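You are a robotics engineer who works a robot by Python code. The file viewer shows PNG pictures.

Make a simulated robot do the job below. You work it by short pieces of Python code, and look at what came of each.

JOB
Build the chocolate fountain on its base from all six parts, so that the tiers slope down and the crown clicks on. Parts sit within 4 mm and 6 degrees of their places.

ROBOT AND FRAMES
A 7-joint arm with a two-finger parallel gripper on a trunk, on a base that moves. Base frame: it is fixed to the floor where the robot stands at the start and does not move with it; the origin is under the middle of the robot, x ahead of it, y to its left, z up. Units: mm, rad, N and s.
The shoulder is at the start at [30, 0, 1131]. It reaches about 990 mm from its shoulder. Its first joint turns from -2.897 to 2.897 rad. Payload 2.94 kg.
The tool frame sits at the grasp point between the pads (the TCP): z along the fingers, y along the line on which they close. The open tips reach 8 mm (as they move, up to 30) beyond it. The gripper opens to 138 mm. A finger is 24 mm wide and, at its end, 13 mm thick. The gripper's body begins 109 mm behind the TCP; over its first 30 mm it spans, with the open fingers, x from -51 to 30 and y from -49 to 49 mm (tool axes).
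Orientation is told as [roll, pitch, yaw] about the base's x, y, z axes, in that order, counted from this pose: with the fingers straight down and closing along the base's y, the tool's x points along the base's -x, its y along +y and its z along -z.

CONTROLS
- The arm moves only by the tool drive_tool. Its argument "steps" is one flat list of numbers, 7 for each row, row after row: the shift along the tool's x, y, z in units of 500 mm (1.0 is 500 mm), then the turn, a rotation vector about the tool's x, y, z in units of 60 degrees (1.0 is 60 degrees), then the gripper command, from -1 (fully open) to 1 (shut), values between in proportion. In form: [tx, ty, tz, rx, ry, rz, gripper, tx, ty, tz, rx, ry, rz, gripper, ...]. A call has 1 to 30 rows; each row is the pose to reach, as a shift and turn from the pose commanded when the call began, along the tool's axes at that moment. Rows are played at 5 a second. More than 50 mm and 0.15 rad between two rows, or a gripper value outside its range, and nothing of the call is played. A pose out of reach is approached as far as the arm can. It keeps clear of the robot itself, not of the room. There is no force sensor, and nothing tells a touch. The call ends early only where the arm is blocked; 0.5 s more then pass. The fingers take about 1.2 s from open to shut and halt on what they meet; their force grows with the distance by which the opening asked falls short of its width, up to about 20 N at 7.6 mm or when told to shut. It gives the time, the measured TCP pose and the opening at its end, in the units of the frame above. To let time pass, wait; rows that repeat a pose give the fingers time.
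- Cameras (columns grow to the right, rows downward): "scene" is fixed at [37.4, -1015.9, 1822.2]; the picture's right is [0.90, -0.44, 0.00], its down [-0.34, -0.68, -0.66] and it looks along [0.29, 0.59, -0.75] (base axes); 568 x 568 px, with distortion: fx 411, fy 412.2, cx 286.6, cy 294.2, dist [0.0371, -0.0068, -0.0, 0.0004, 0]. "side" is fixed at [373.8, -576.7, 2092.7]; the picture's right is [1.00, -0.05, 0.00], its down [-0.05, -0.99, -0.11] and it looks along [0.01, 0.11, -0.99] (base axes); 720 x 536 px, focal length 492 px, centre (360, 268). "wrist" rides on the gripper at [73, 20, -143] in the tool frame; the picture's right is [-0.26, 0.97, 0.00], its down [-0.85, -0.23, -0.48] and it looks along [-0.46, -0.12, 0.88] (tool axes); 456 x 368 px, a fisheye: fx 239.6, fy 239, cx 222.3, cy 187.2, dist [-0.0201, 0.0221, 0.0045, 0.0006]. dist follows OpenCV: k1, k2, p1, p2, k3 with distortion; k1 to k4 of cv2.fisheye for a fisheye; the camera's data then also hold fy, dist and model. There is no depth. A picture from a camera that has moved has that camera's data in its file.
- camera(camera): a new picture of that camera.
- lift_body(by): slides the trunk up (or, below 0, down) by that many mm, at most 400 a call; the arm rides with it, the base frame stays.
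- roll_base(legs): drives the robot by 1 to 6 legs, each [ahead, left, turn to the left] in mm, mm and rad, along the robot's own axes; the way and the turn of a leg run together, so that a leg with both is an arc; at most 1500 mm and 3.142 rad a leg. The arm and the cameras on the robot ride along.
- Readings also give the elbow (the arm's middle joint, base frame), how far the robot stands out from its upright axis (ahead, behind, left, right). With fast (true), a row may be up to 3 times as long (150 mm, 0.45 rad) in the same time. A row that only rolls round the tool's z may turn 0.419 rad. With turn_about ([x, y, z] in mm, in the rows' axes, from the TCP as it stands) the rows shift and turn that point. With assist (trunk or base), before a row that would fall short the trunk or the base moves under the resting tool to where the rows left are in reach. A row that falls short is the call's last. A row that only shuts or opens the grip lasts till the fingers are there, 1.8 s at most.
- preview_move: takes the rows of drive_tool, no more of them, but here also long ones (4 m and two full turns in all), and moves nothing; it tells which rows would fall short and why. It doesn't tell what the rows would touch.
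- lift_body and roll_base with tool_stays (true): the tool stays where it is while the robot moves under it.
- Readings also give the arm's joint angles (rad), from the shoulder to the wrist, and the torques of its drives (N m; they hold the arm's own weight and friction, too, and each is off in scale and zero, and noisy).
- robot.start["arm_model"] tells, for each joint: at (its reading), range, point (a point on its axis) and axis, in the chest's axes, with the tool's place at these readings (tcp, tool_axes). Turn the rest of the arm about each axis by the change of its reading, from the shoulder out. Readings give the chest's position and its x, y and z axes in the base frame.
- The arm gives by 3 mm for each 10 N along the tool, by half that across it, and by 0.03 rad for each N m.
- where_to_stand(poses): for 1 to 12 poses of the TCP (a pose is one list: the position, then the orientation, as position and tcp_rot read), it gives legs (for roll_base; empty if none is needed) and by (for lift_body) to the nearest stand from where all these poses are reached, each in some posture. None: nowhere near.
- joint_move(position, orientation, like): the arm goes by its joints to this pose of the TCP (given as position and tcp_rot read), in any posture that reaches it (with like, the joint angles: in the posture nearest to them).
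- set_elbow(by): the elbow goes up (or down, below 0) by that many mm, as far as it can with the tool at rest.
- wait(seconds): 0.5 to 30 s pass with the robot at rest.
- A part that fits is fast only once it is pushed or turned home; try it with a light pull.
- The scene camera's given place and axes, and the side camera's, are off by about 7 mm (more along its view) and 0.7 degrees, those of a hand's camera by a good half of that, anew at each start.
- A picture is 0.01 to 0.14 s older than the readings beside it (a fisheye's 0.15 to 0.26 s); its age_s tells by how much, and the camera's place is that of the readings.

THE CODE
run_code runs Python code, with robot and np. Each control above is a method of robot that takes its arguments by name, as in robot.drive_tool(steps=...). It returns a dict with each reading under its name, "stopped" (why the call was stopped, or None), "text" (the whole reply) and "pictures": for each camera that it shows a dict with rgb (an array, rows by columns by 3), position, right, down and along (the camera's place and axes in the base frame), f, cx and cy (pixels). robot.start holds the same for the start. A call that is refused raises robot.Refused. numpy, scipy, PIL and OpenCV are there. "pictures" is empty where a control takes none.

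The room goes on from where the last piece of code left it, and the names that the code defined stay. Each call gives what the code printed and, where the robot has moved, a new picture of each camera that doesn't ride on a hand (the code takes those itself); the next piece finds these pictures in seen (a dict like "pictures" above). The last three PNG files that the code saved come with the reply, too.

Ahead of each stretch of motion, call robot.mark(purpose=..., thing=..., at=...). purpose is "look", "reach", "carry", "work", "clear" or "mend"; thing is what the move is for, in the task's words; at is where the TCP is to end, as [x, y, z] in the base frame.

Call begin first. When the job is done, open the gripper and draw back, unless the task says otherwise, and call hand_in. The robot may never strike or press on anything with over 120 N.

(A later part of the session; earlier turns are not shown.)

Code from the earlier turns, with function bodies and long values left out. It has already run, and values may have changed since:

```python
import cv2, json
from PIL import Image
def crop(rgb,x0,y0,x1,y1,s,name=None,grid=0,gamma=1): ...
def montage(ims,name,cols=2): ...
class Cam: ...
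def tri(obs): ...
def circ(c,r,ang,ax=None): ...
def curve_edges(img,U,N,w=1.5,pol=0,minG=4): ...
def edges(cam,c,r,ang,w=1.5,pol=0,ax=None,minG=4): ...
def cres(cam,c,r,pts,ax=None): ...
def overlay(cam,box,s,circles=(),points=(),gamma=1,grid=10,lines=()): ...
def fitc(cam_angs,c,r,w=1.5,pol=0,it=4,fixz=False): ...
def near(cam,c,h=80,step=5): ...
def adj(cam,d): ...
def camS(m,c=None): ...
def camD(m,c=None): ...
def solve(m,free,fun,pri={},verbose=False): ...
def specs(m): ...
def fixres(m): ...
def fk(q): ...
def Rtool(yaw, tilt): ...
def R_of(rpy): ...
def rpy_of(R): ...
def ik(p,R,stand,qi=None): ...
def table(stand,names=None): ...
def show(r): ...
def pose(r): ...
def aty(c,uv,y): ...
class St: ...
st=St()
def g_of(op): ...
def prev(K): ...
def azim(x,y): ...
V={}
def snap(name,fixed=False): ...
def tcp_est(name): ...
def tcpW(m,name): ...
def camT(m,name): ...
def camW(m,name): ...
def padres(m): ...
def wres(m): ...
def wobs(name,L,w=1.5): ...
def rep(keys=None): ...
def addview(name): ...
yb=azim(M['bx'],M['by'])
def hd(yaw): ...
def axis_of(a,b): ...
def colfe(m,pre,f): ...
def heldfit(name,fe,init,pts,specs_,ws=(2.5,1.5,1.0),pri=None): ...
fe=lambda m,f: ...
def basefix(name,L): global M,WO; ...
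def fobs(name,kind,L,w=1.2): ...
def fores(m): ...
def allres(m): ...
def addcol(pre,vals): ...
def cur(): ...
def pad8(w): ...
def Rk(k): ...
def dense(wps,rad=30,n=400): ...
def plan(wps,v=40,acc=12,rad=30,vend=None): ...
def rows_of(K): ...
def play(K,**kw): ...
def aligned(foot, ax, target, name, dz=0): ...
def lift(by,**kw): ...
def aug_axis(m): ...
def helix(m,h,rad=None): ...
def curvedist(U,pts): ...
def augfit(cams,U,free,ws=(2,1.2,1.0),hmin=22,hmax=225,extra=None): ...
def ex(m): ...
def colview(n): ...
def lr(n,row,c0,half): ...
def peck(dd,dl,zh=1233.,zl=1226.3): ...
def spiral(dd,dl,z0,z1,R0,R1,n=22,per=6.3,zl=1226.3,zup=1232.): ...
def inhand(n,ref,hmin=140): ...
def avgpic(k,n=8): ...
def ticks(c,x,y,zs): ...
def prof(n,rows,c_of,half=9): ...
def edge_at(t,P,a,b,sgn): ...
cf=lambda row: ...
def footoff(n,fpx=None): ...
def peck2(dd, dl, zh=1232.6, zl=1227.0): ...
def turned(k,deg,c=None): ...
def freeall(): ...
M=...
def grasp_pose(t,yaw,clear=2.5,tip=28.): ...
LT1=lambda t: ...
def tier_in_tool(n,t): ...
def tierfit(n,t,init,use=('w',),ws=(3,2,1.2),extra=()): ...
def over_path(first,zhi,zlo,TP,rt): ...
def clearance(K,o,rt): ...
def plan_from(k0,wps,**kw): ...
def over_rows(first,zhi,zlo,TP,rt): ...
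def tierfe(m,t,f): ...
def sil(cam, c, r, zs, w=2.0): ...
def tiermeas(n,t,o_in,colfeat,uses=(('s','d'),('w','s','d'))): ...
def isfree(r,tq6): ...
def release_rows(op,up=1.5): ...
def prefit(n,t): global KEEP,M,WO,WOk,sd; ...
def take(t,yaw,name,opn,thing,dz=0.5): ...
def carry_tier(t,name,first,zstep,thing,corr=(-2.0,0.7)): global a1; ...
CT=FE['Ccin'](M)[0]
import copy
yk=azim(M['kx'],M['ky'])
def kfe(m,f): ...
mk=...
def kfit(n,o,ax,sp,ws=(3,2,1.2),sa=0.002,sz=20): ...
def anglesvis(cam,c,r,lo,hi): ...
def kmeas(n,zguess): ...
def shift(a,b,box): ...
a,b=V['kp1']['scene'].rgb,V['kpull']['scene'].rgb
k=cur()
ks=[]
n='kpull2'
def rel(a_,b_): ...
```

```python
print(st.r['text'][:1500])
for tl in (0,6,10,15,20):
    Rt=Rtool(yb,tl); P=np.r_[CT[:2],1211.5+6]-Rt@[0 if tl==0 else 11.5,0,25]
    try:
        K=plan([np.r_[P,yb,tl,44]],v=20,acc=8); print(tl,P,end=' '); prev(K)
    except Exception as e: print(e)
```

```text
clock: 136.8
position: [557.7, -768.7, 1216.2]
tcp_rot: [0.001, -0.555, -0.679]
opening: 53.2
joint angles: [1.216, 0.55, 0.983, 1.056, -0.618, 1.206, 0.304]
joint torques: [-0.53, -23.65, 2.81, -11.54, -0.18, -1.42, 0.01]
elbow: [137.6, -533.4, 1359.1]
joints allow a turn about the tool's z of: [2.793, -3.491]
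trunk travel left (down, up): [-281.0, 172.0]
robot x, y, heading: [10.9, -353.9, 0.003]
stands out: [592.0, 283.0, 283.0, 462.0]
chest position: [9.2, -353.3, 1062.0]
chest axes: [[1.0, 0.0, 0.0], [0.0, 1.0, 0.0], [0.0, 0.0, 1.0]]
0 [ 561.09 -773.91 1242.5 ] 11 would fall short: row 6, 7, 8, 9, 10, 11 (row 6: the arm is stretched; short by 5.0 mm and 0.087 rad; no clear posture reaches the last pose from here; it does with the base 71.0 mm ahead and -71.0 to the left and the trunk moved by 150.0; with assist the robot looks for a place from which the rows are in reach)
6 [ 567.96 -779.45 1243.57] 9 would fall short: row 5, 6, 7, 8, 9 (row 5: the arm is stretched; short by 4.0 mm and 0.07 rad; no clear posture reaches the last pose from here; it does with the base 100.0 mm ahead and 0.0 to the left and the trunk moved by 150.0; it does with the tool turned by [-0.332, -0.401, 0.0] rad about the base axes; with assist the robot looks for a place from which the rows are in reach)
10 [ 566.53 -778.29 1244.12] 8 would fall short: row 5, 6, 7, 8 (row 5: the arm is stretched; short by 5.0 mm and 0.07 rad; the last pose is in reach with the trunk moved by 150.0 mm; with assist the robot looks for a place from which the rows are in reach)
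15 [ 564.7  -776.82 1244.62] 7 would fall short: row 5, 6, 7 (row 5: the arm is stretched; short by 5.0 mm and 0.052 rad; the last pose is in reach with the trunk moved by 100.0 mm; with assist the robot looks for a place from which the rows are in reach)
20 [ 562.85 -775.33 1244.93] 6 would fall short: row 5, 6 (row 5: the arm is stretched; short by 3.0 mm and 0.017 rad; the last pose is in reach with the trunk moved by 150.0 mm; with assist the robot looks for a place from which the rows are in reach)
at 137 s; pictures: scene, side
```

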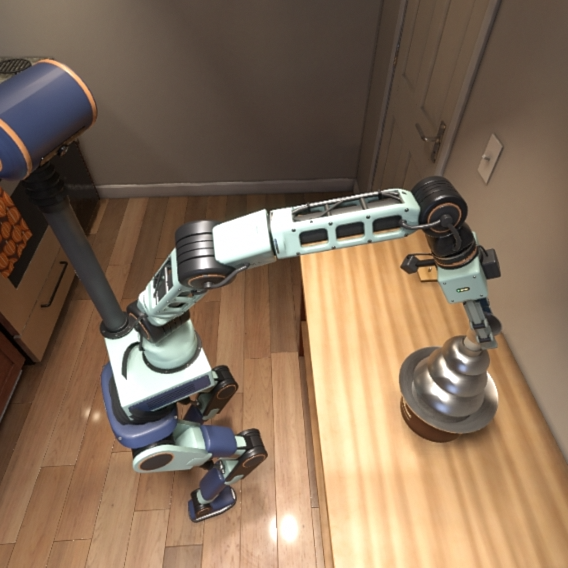

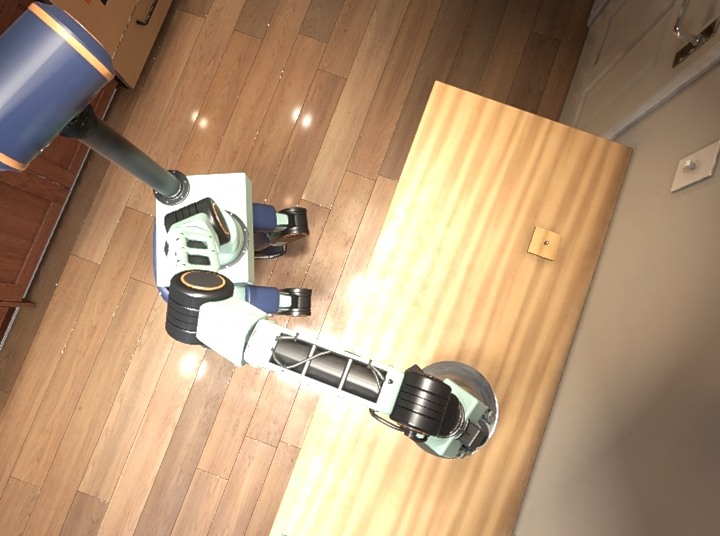

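```python
k=cur(); kseat=k.copy()
def kz(z,op,fw=0.):
    kk=kseat.copy(); kk[2]=z; kk[5]=op; kk[:3]+=fw*hd(yb); return kk
robot.mark(purpose='reach',thing='crown',at=kz(1245,41)[:3].tolist())
r=play([kz(1213.3,0),kz(1213.3,57),kz(1213.6,65),kz(1220,65),kz(1232,65),kz(1242,64),kz(1246,56),kz(1246,46),kz(1245,41)])
tq6=r['joint torques'][5]
n='kab'; snap(n); addview(n)
m,cams,E=kmeas(n,1171.3)
cw=camW(M,n); p,R=tcpW(M,n); op=r['opening']/2
L=[(p+R@[11.5,s*op,25.5],p+R@[11.5,s*(op+13),25.5]) for s in (1,-1)]
Image.fromarray(overlay(cw,(160,80,290,200),8,[kfe(m,'rim'),kfe(m,'foot')],lines=L,gamma=0.7)).save('a.png')
Image.fromarray(overlay(cams['s'],(455,295,515,365),13,[kfe(m,'rim'),kfe(m,'foot')],[e for k,f,e in E],lines=L)).save('c.png')
```

```text
9 rows; cmd [ 557.48 -769.14 1245.    -38.88   32.     41.  ] err [-0.18 -0.96 -0.5 ] rot [4.15 2.44 0.58] open 40.2 stopped None 
  q [1.159, 0.565, 0.965, 0.929, -0.618, 1.3, 0.271] tq [-0.23, -24.78, 2.67, -10.54, -0.15, -1.19, 0.05] chest z 1061.0
mount [  72.98   19.49 -141.53] vs cmd [  72.21   18.41 -141.22]
kab [0.347, 0.2638, 2.1304, 0.0001, -0.0005, 0.0] 0.44 [11, 11]
kab from hand [-0.35  1.08 14.29] reading z 1244.5 cmd 1245.0
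{'hx': (560.8, 0.16), 'hy': (-773.34, 0.24), 'hz': (1171.71, 0.53), 'ha': (0.0009, 0.0042), 'hb': (-0.0051, 0.0075)} rms 0.8 [11, 15]
   scene foot z - column top -12.843655186661636
at 140 s; pictures: scene, side, a.png, c.png
```

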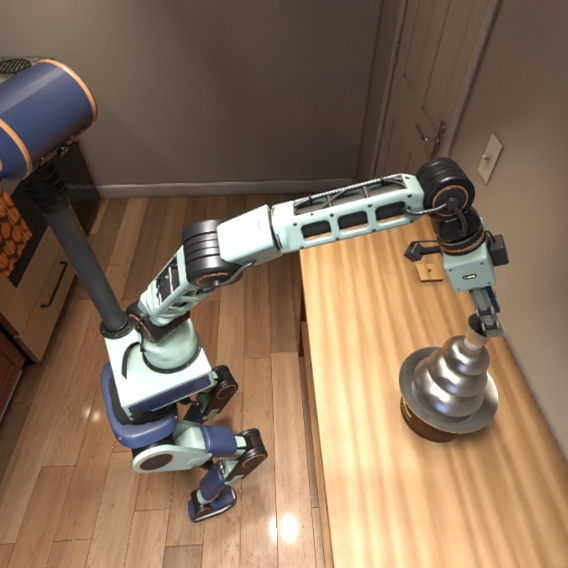

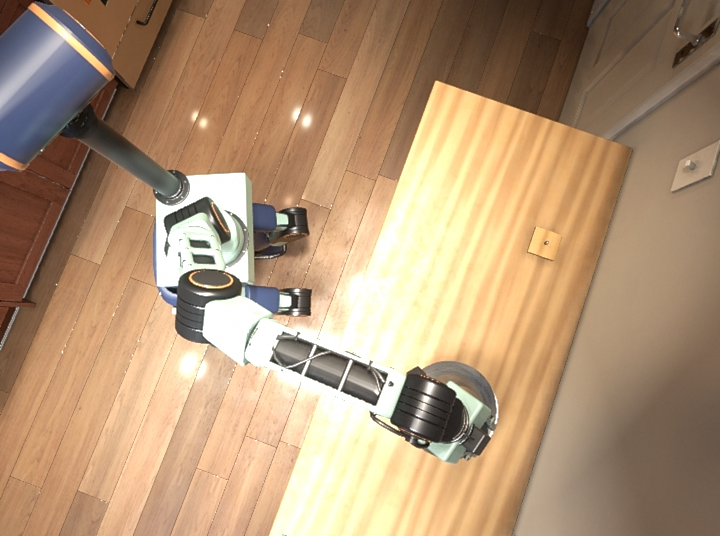

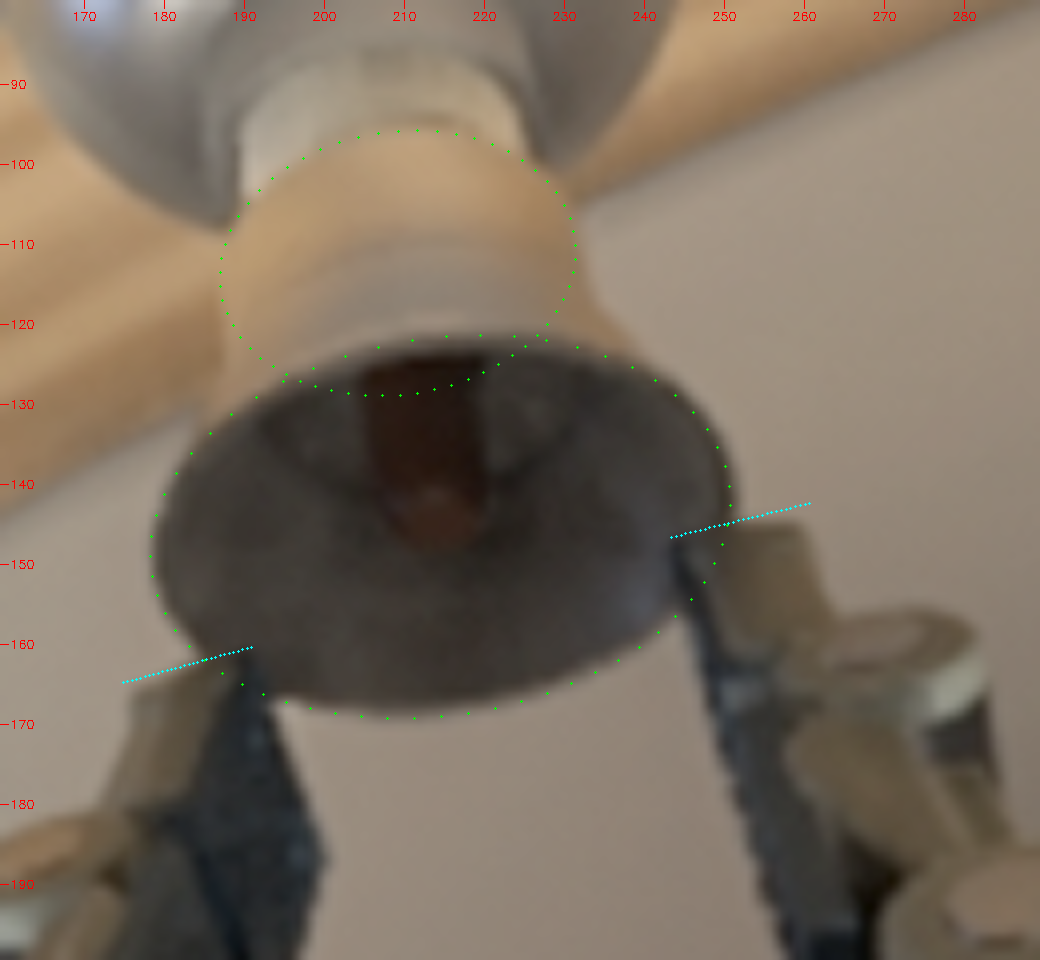

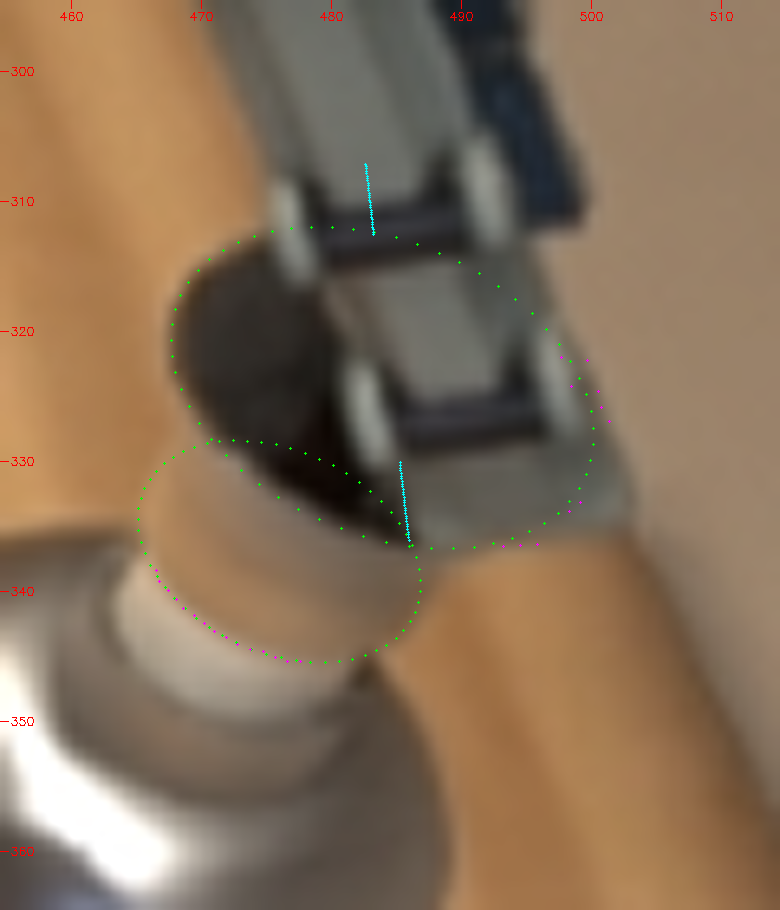

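```python
kseat[:3]+=0.5*hd(yb+90)
robot.mark(purpose='work',thing='crown',at=kz(1226,41,2.3)[:3].tolist())
ks=[kz(z,41,max(0,(1238.5-z))*0.185) for z in (1242,1239,1236,1233,1230.3,1228,1226)]
r=play(ks)
n='kp3'; snap(n); addview(n)
montage([crop(V[n_]['cam'].rgb,165,75,275,185,8,grid=10,gamma=0.6) for n_ in ('kab','kp3')],'a.png',2)
montage([crop(V[n_]['scene'].rgb,455,300,515,370,13,grid=10) for n_ in ('kab','kp3')],'c.png')
a,b=V['kab']['scene'].rgb,V['kp3']['scene'].rgb
print('scene tiers',shift(a,b,(420,350,485,410)),'base',shift(a,b,(395,395,470,445)),'crown',shift(a,b,(463,316,474,333)),'foot',shift(a,b,(464,338,480,349)))
```

```text
7 rows; cmd [ 559.6  -770.2  1226.    -38.88   32.     41.  ] err [-1.1  2.1 13.4] rot [-10.94 -16.23  -0.4 ] open 40.6 stopped None 
  q [1.197, 0.559, 1.002, 0.988, -0.641, 1.251, 0.298] tq [-1.41, -6.31, 0.23, 1.2, 1.02, 2.27, 0.11] chest z 1060.9
mount [  72.37   18.91 -142.33] vs cmd [  69.84   19.77 -153.43]
scene tiers (array([ 0.04, -0.  ], dtype=float32), 0.999) base (array([ 0.01, -0.01], dtype=float32), 1.0) crown (array([0.19, 0.25], dtype=float32), 0.964) foot (array([0.29, 0.11], dtype=float32), 0.917)
at 141 s; pictures: scene, side, a.png, c.png
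```

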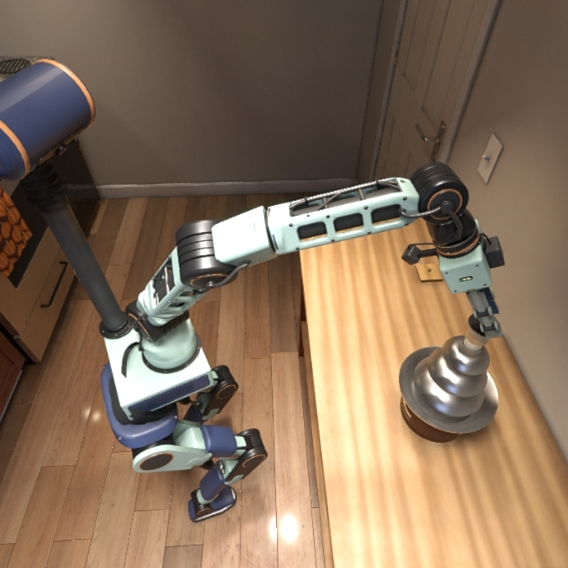

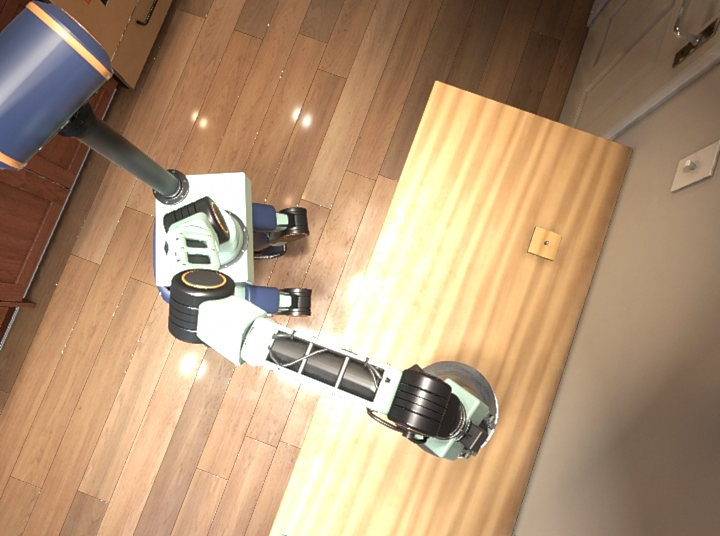

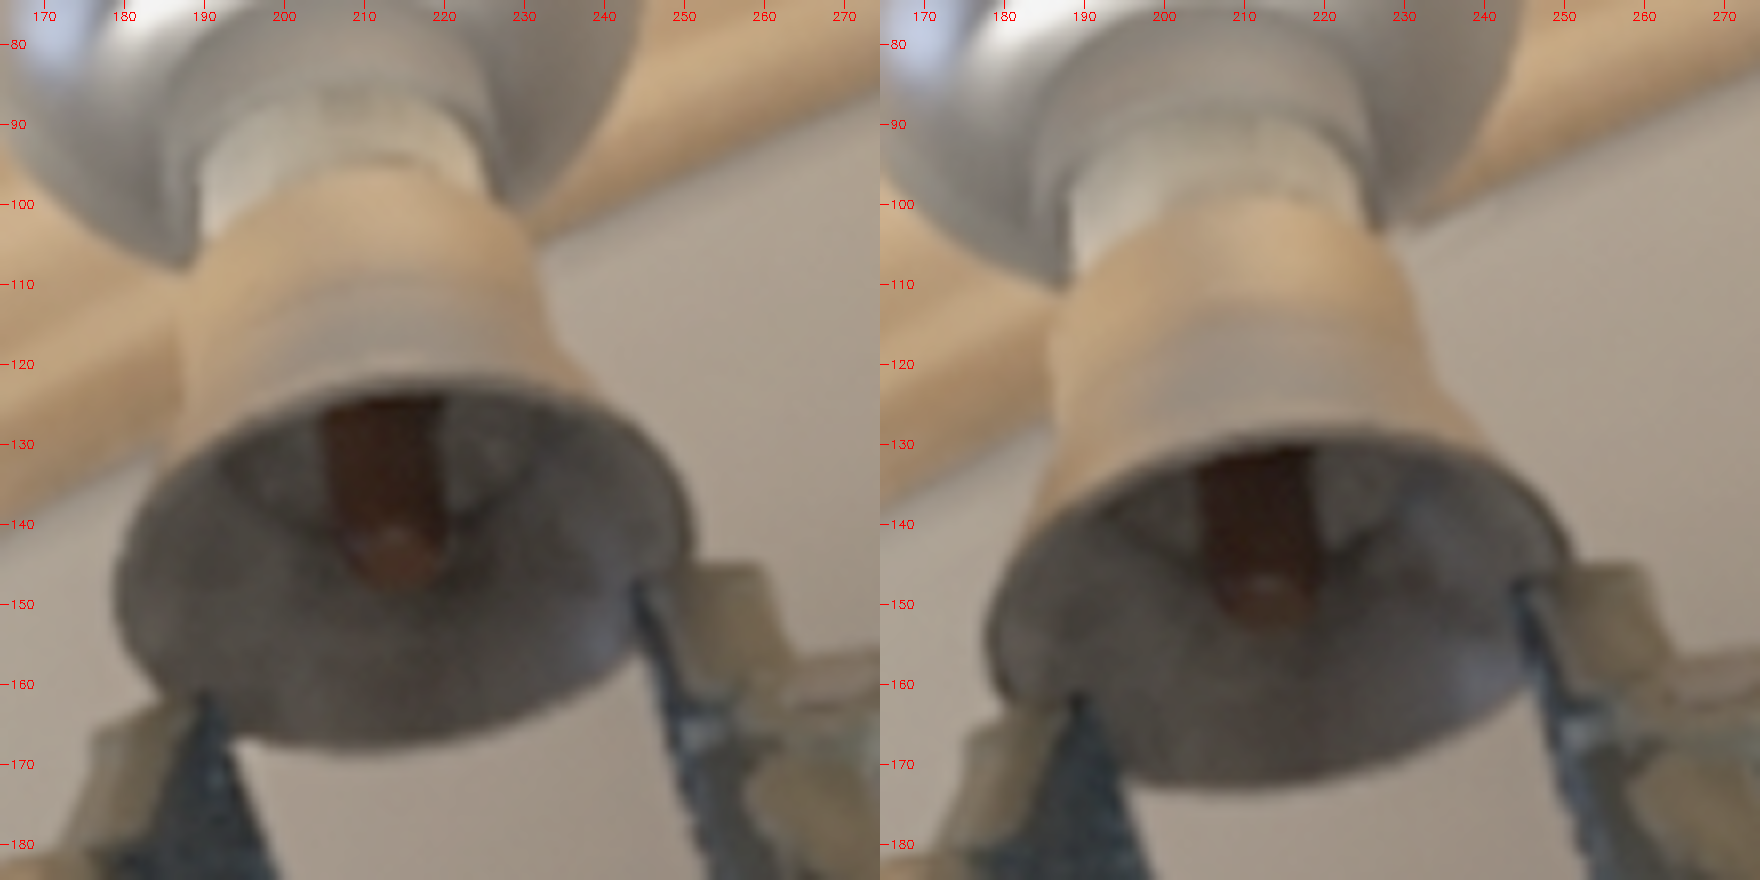

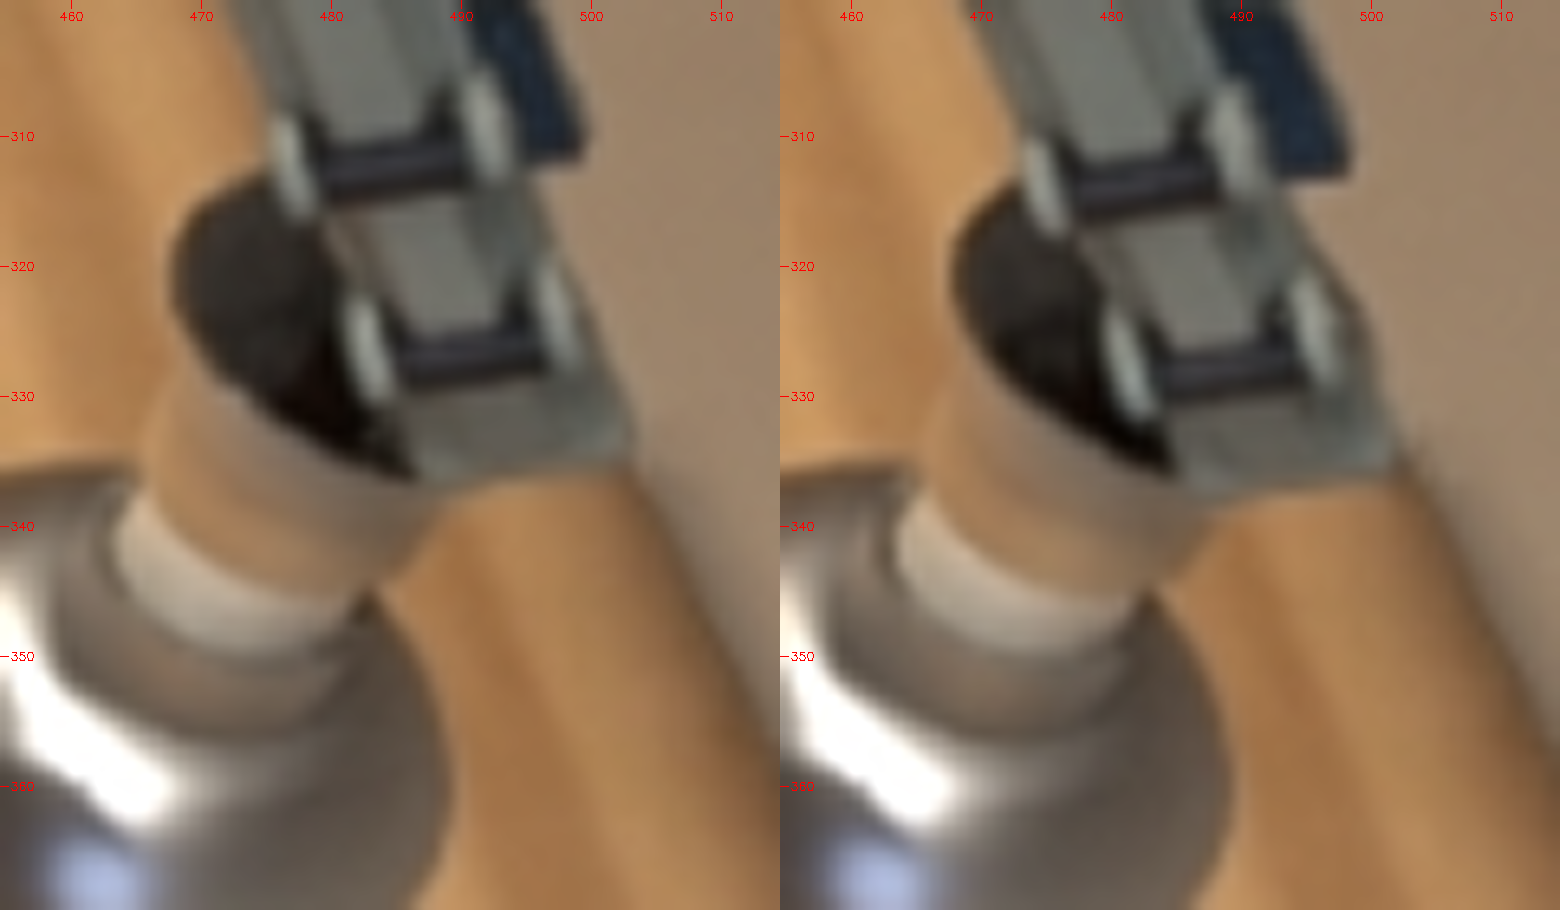

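```python
cw=camW(M,'kpre'); c0,r0,ax0=kfe(mk,'hole')
def stretch(cam,box,lo=2,hi=98):
    x0,y0,x1,y1=box; a=cam.rgb.astype(float); g=a[y0:y1,x0:x1]; l,h=np.percentile(g,lo),np.percentile(g,hi)
    c=copy.copy(cam); c.rgb=(255*np.clip((a-l)/(h-l),0,1)).astype(np.uint8); return c
box=(208,118,232,138); c1=stretch(cw,box,0,100)
ims=[overlay(c1,box,32,[],grid=5),overlay(c1,box,32,[(c0-[0,0,d],r0) for d in (0,2,4)],grid=5)]
cs=camS(M,V['t3l']['scene']); box2=(339,234,351,244); c2=stretch(cs,box2,0,100)
ims+=[overlay(c2,box2,64,[],grid=5),overlay(c2,box2,64,[(c0-[0,0,d],r0) for d in (0,4)],grid=5)]
montage(ims,'a.png')
g=cw.rgb.astype(float)
for y in range(121,136): print(y,g[y,217:222].mean(0).round(0))
for d in (0,1,2,3,4,5): print(d,cw.proj((c0-[0,0,d]+r0*hd(yk))[None]).round(1))
```

```text
121 [91. 62. 35.]
122 [90. 62. 36.]
123 [91. 66. 42.]
124 [93. 73. 55.]
125 [85. 71. 57.]
126 [54. 45. 35.]
127 [30. 21. 13.]
128 [34. 24. 14.]
129 [42. 30. 19.]
130 [47. 35. 23.]
131 [61. 49. 38.]
132 [77. 69. 58.]
133 [86. 79. 70.]
134 [85. 78. 70.]
135 [83. 77. 68.]
0 [[221.2 131.2]]
1 [[221.1 130.5]]
2 [[221.  129.9]]
3 [[220.9 129.2]]
4 [[220.7 128.6]]
5 [[220.6 127.9]]
at 141 s; pictures: a.png
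```

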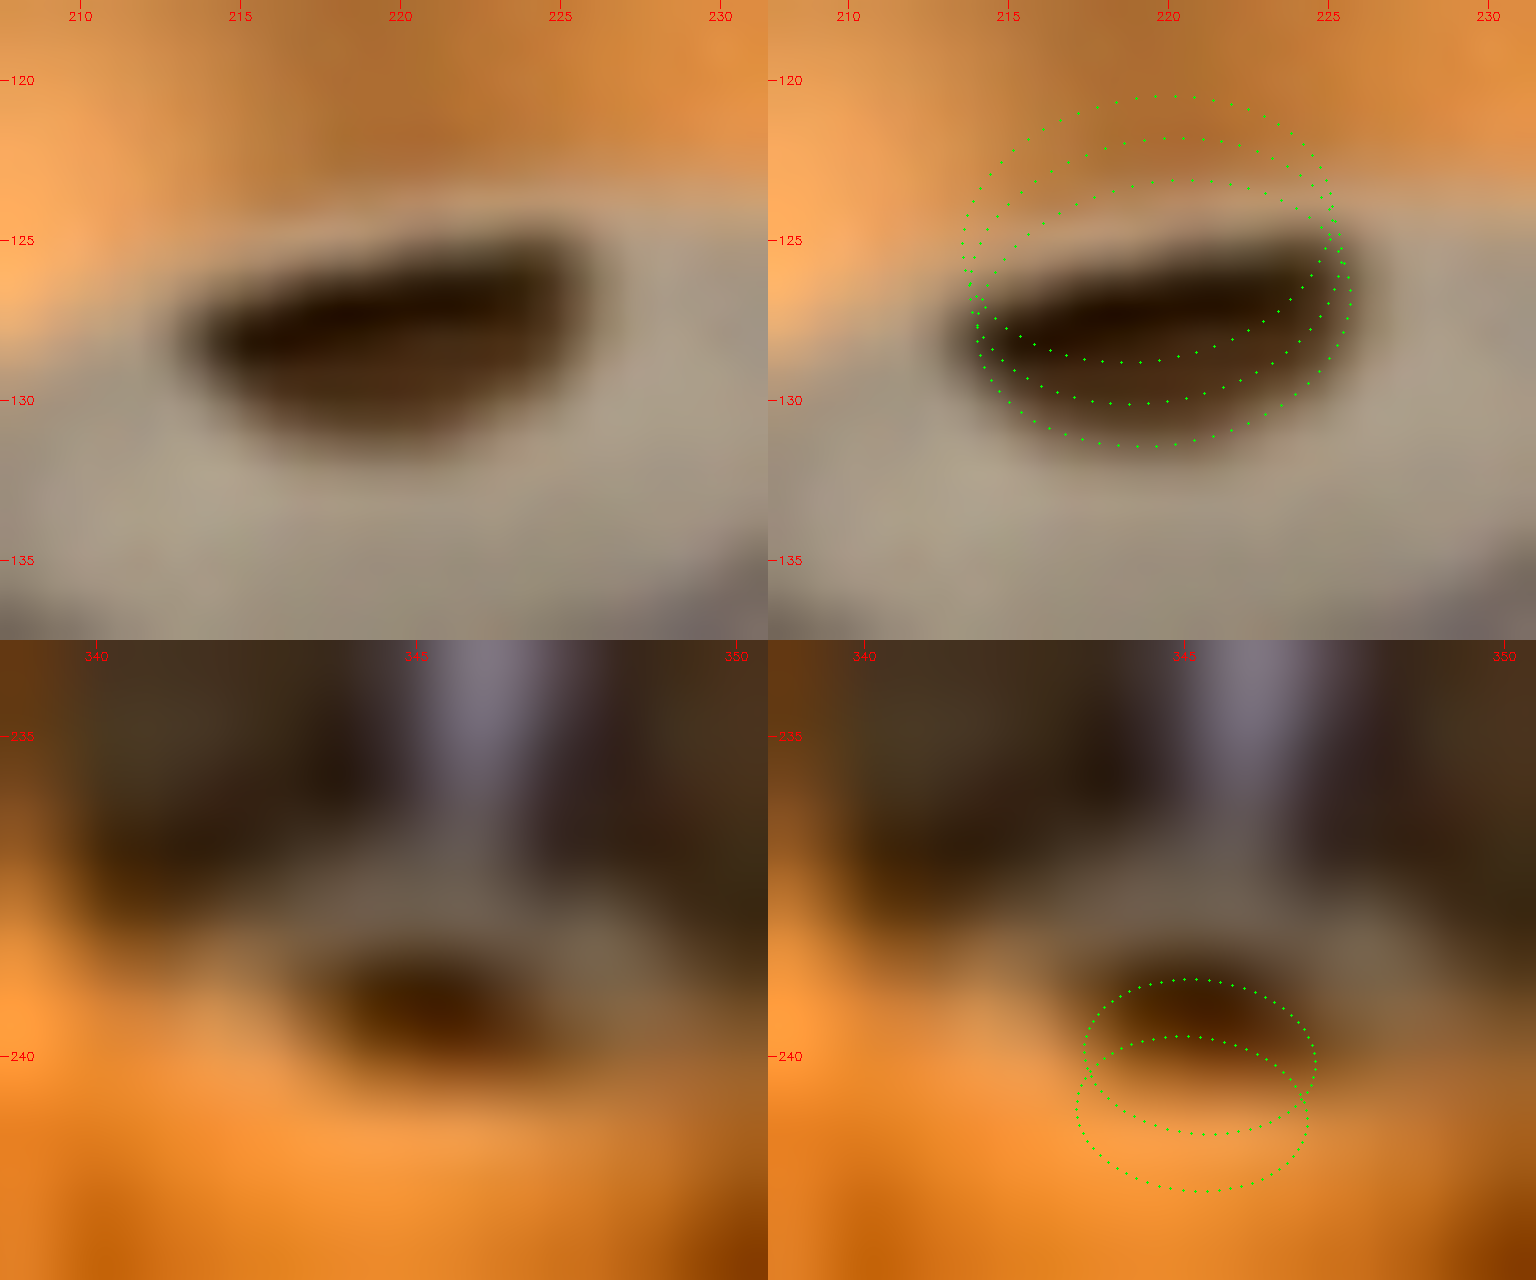

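```python
robot.mark(purpose='work',thing='crown',at=kz(1218.5,41,3.5)[:3].tolist())
ks=[kz(z,41,2.31+(1226-z)*0.16) for z in (1224,1222,1220,1218.5)]
r=play(ks)
n='kp4'; snap(n); addview(n)
montage([crop(V[n_]['cam'].rgb,165,75,275,185,8,grid=10,gamma=0.6) for n_ in ('kp3','kp4')],'a.png',2)
montage([crop(V[n_]['scene'].rgb,455,300,515,370,13,grid=10) for n_ in ('kp3','kp4')],'c.png')
for a_ in ('kab','kp3'):
    a,b=V[a_]['scene'].rgb,V['kp4']['scene'].rgb
    print('scene tiers',shift(a,b,(420,350,485,410)),'base',shift(a,b,(395,395,470,445)),'crown',shift(a,b,(463,316,474,333)),'foot',shift(a,b,(464,338,480,349)))
```

```text
4 rows; cmd [ 560.53 -770.95 1218.5   -38.88   32.     41.  ] err [-2.73  4.35 19.8 ] rot [-16.59 -24.51  -1.85] open 41.5 stopped None 
  q [1.204, 0.553, 1.002, 1.007, -0.639, 1.23, 0.304] tq [-0.52, 1.81, -1.16, 6.4, 1.5, 4.12, 0.01] chest z 1062.2
mount [  71.31   18.15 -142.79] vs cmd [  69.06   19.88 -160.01]
scene tiers (array([0.06, 0.01], dtype=float32), 0.999) base (array([ 0.  , -0.02], dtype=float32), 1.0) crown (array([0.15, 0.24], dtype=float32), 0.969) foot (array([0.21, 0.05], dtype=float32), 0.965)
scene tiers (array([-0.01,  0.01], dtype=float32), 1.0) base (array([-0.  , -0.01], dtype=float32), 1.0) crown (array([-0.02, -0.03], dtype=float32), 0.998) foot (array([-0.06, -0.14], dtype=float32), 0.974)
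at 142 s; pictures: scene, side, a.png, c.png
```

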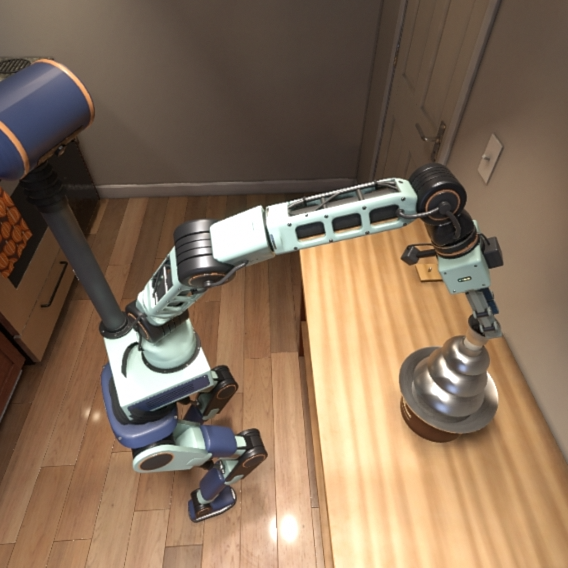

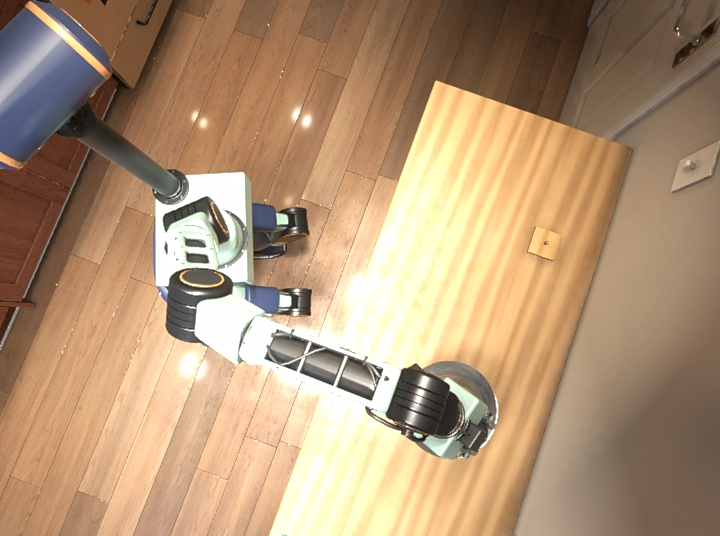

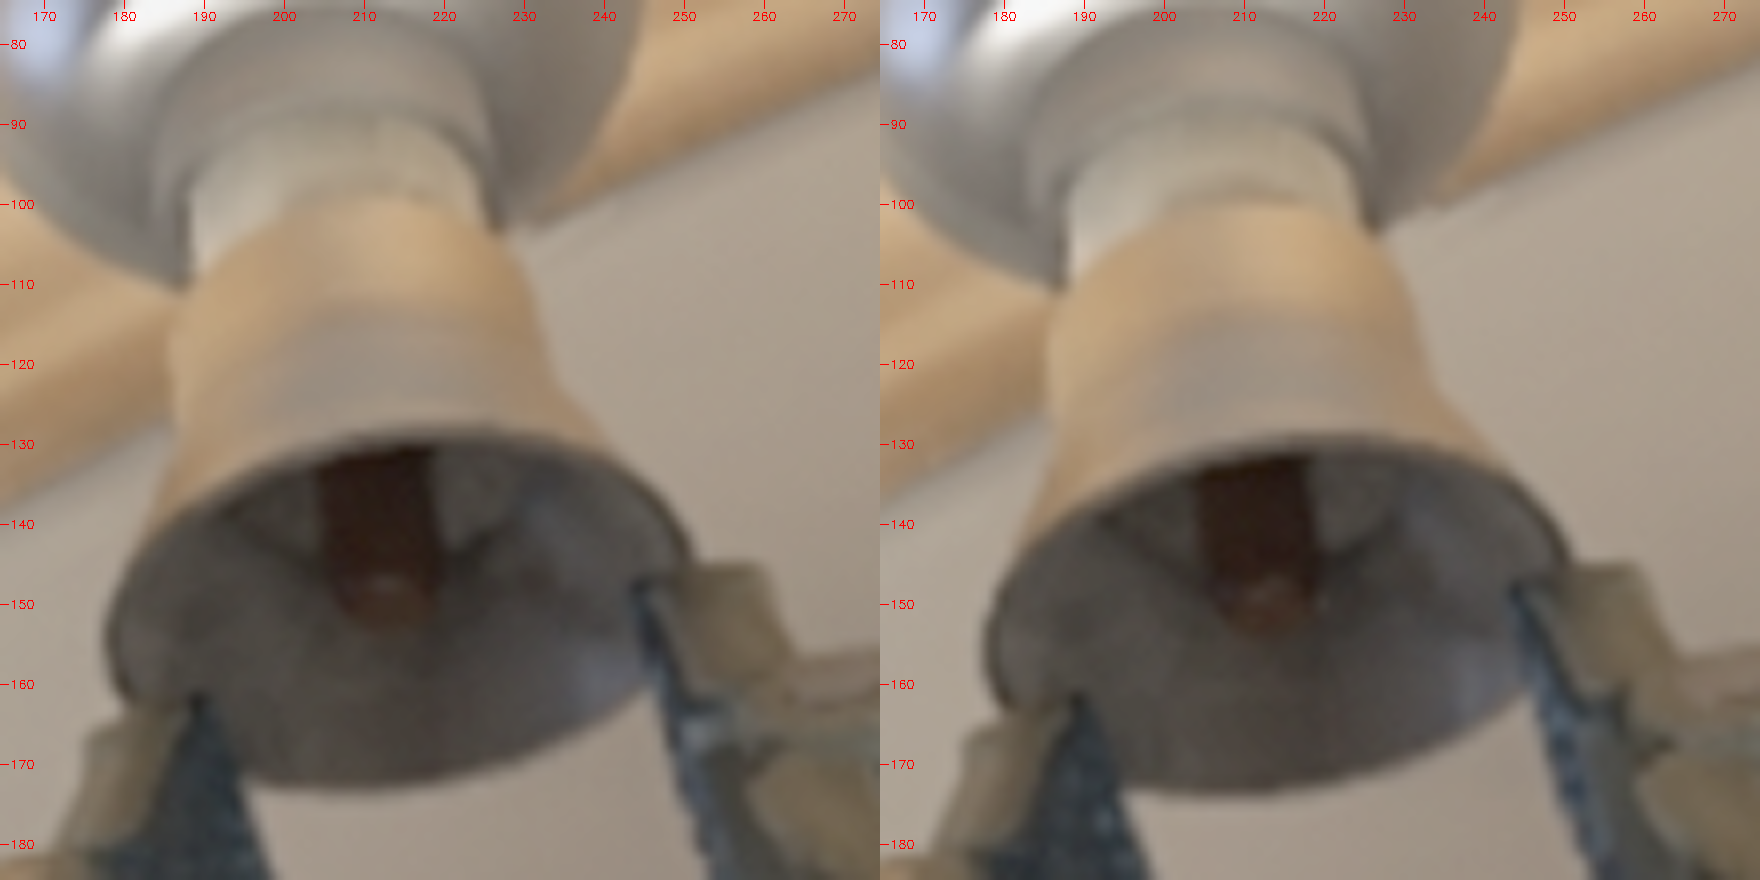

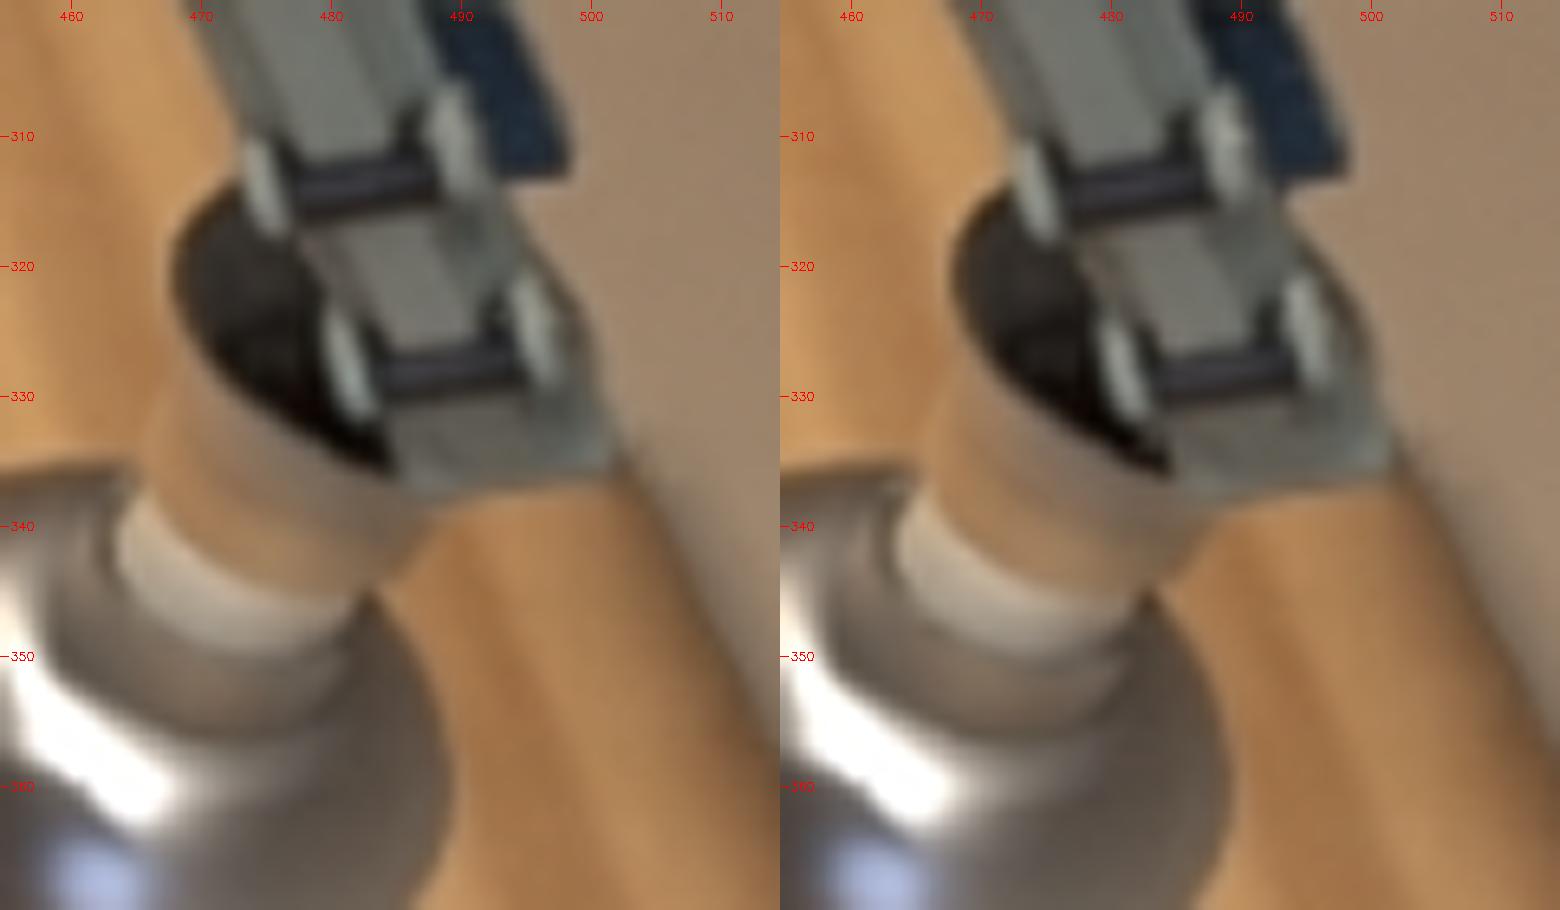

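```python
robot.mark(purpose='reach',thing='crown',at=kz(1219,65)[:3].tolist())
ks=[kz(1225,41,2.4),kz(1233,41,1.0),kz(1240,41,0),kz(1243,48),kz(1243.5,60),kz(1242,66),kz(1236,66),kz(1228,66),kz(1221.5,66),kz(1219,65),kz(1219,60),kz(1219,0),kz(1219,0)]
r=play(ks); tq0=np.array(r['joint torques']); zr0=r['position'][2]
n='kg2'; snap(n); addview(n)
robot.mark(purpose='work',thing='crown',at=kz(1221.3,0)[:3].tolist())
r=play([kz(1220,0),kz(1220.8,0),kz(1221.3,0)]); print('dtq',np.array(r['joint torques'])-tq0,'dz',r['position'][2]-zr0)
n='kpull3'; snap(n); addview(n)
def rel(a_,b_):
    a,b=V[a_]['cam'].rgb,V[b_]['cam'].rgb
    for nm,box in (('knob',(205,163,231,184)),('crown rim',(190,186,240,203)),('tier',(160,60,245,100)),('basin',(105,10,135,80))):
        try: print(a_,b_,nm,shift(a,b,box))
        except Exception as e: print(nm,'fail')
    a,b=V[a_]['scene'].rgb,V[b_]['scene'].rgb
    print('scene tiers',shift(a,b,(420,350,485,410)),'crown',shift(a,b,(492,314,505,336)),'foot',shift(a,b,(464,338,477,349)))
rel('kg2','kpull3')
montage([crop(V[n_]['cam'].rgb,170,75,265,205,7,grid=10,gamma=0.7) for n_ in ('kg2','kpull3')],'a.png',2)
montage([crop(V[n_]['scene'].rgb,455,300,515,370,13,grid=10) for n_ in ('kg2','kpull3')],'c.png')
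```

```text
13 rows; cmd [ 557.79 -768.75 1219.    -38.88   32.      0.  ] err [ 0.11 -0.45 -0.2 ] rot [-1.7   3.3   0.41] open 53.5 stopped None 
  q [1.21, 0.55, 0.981, 1.047, -0.62, 1.211, 0.304] tq [-0.34, -23.43, 3.19, -11.12, -0.14, -1.31, 0.03] chest z 1061.0
mount [  73.26   18.99 -140.77] vs cmd [  72.89   18.92 -140.47]
3 rows; cmd [ 557.79 -768.75 1221.3   -38.88   32.      0.  ] err [ 1.11 -0.45 -2.8 ] rot [-1.78  5.92  0.35] open 53.5 stopped None 
  q [1.206, 0.55, 0.979, 1.045, -0.621, 1.215, 0.304] tq [-0.26, -28.18, 3.45, -13.4, -0.55, -2.22, 0.11] chest z 1061.0
dtq [ 0.08 -4.75  0.26 -2.28 -0.41 -0.91  0.08] dz -0.2999999999999545
mount [  73.05   19.91 -142.83] vs cmd [  73.12   20.62 -140.02]
kg2 kpull3 knob (array([ 0.14, -0.51], dtype=float32), 0.968)
kg2 kpull3 crown rim (array([ 0.01, -0.02], dtype=float32), 1.0)
kg2 kpull3 tier (array([ 0.02, -0.07], dtype=float32), 0.999)
kg2 kpull3 basin (array([-0.05, -0.05], dtype=float32), 0.999)
scene tiers (array([ 0.08, -0.13], dtype=float32), 0.998) crown (array([ 0.21, -0.25], dtype=float32), 0.963) foot (array([ 0.18, -0.11], dtype=float32), 0.915)
at 147 s; pictures: scene, side, a.png, c.png
```

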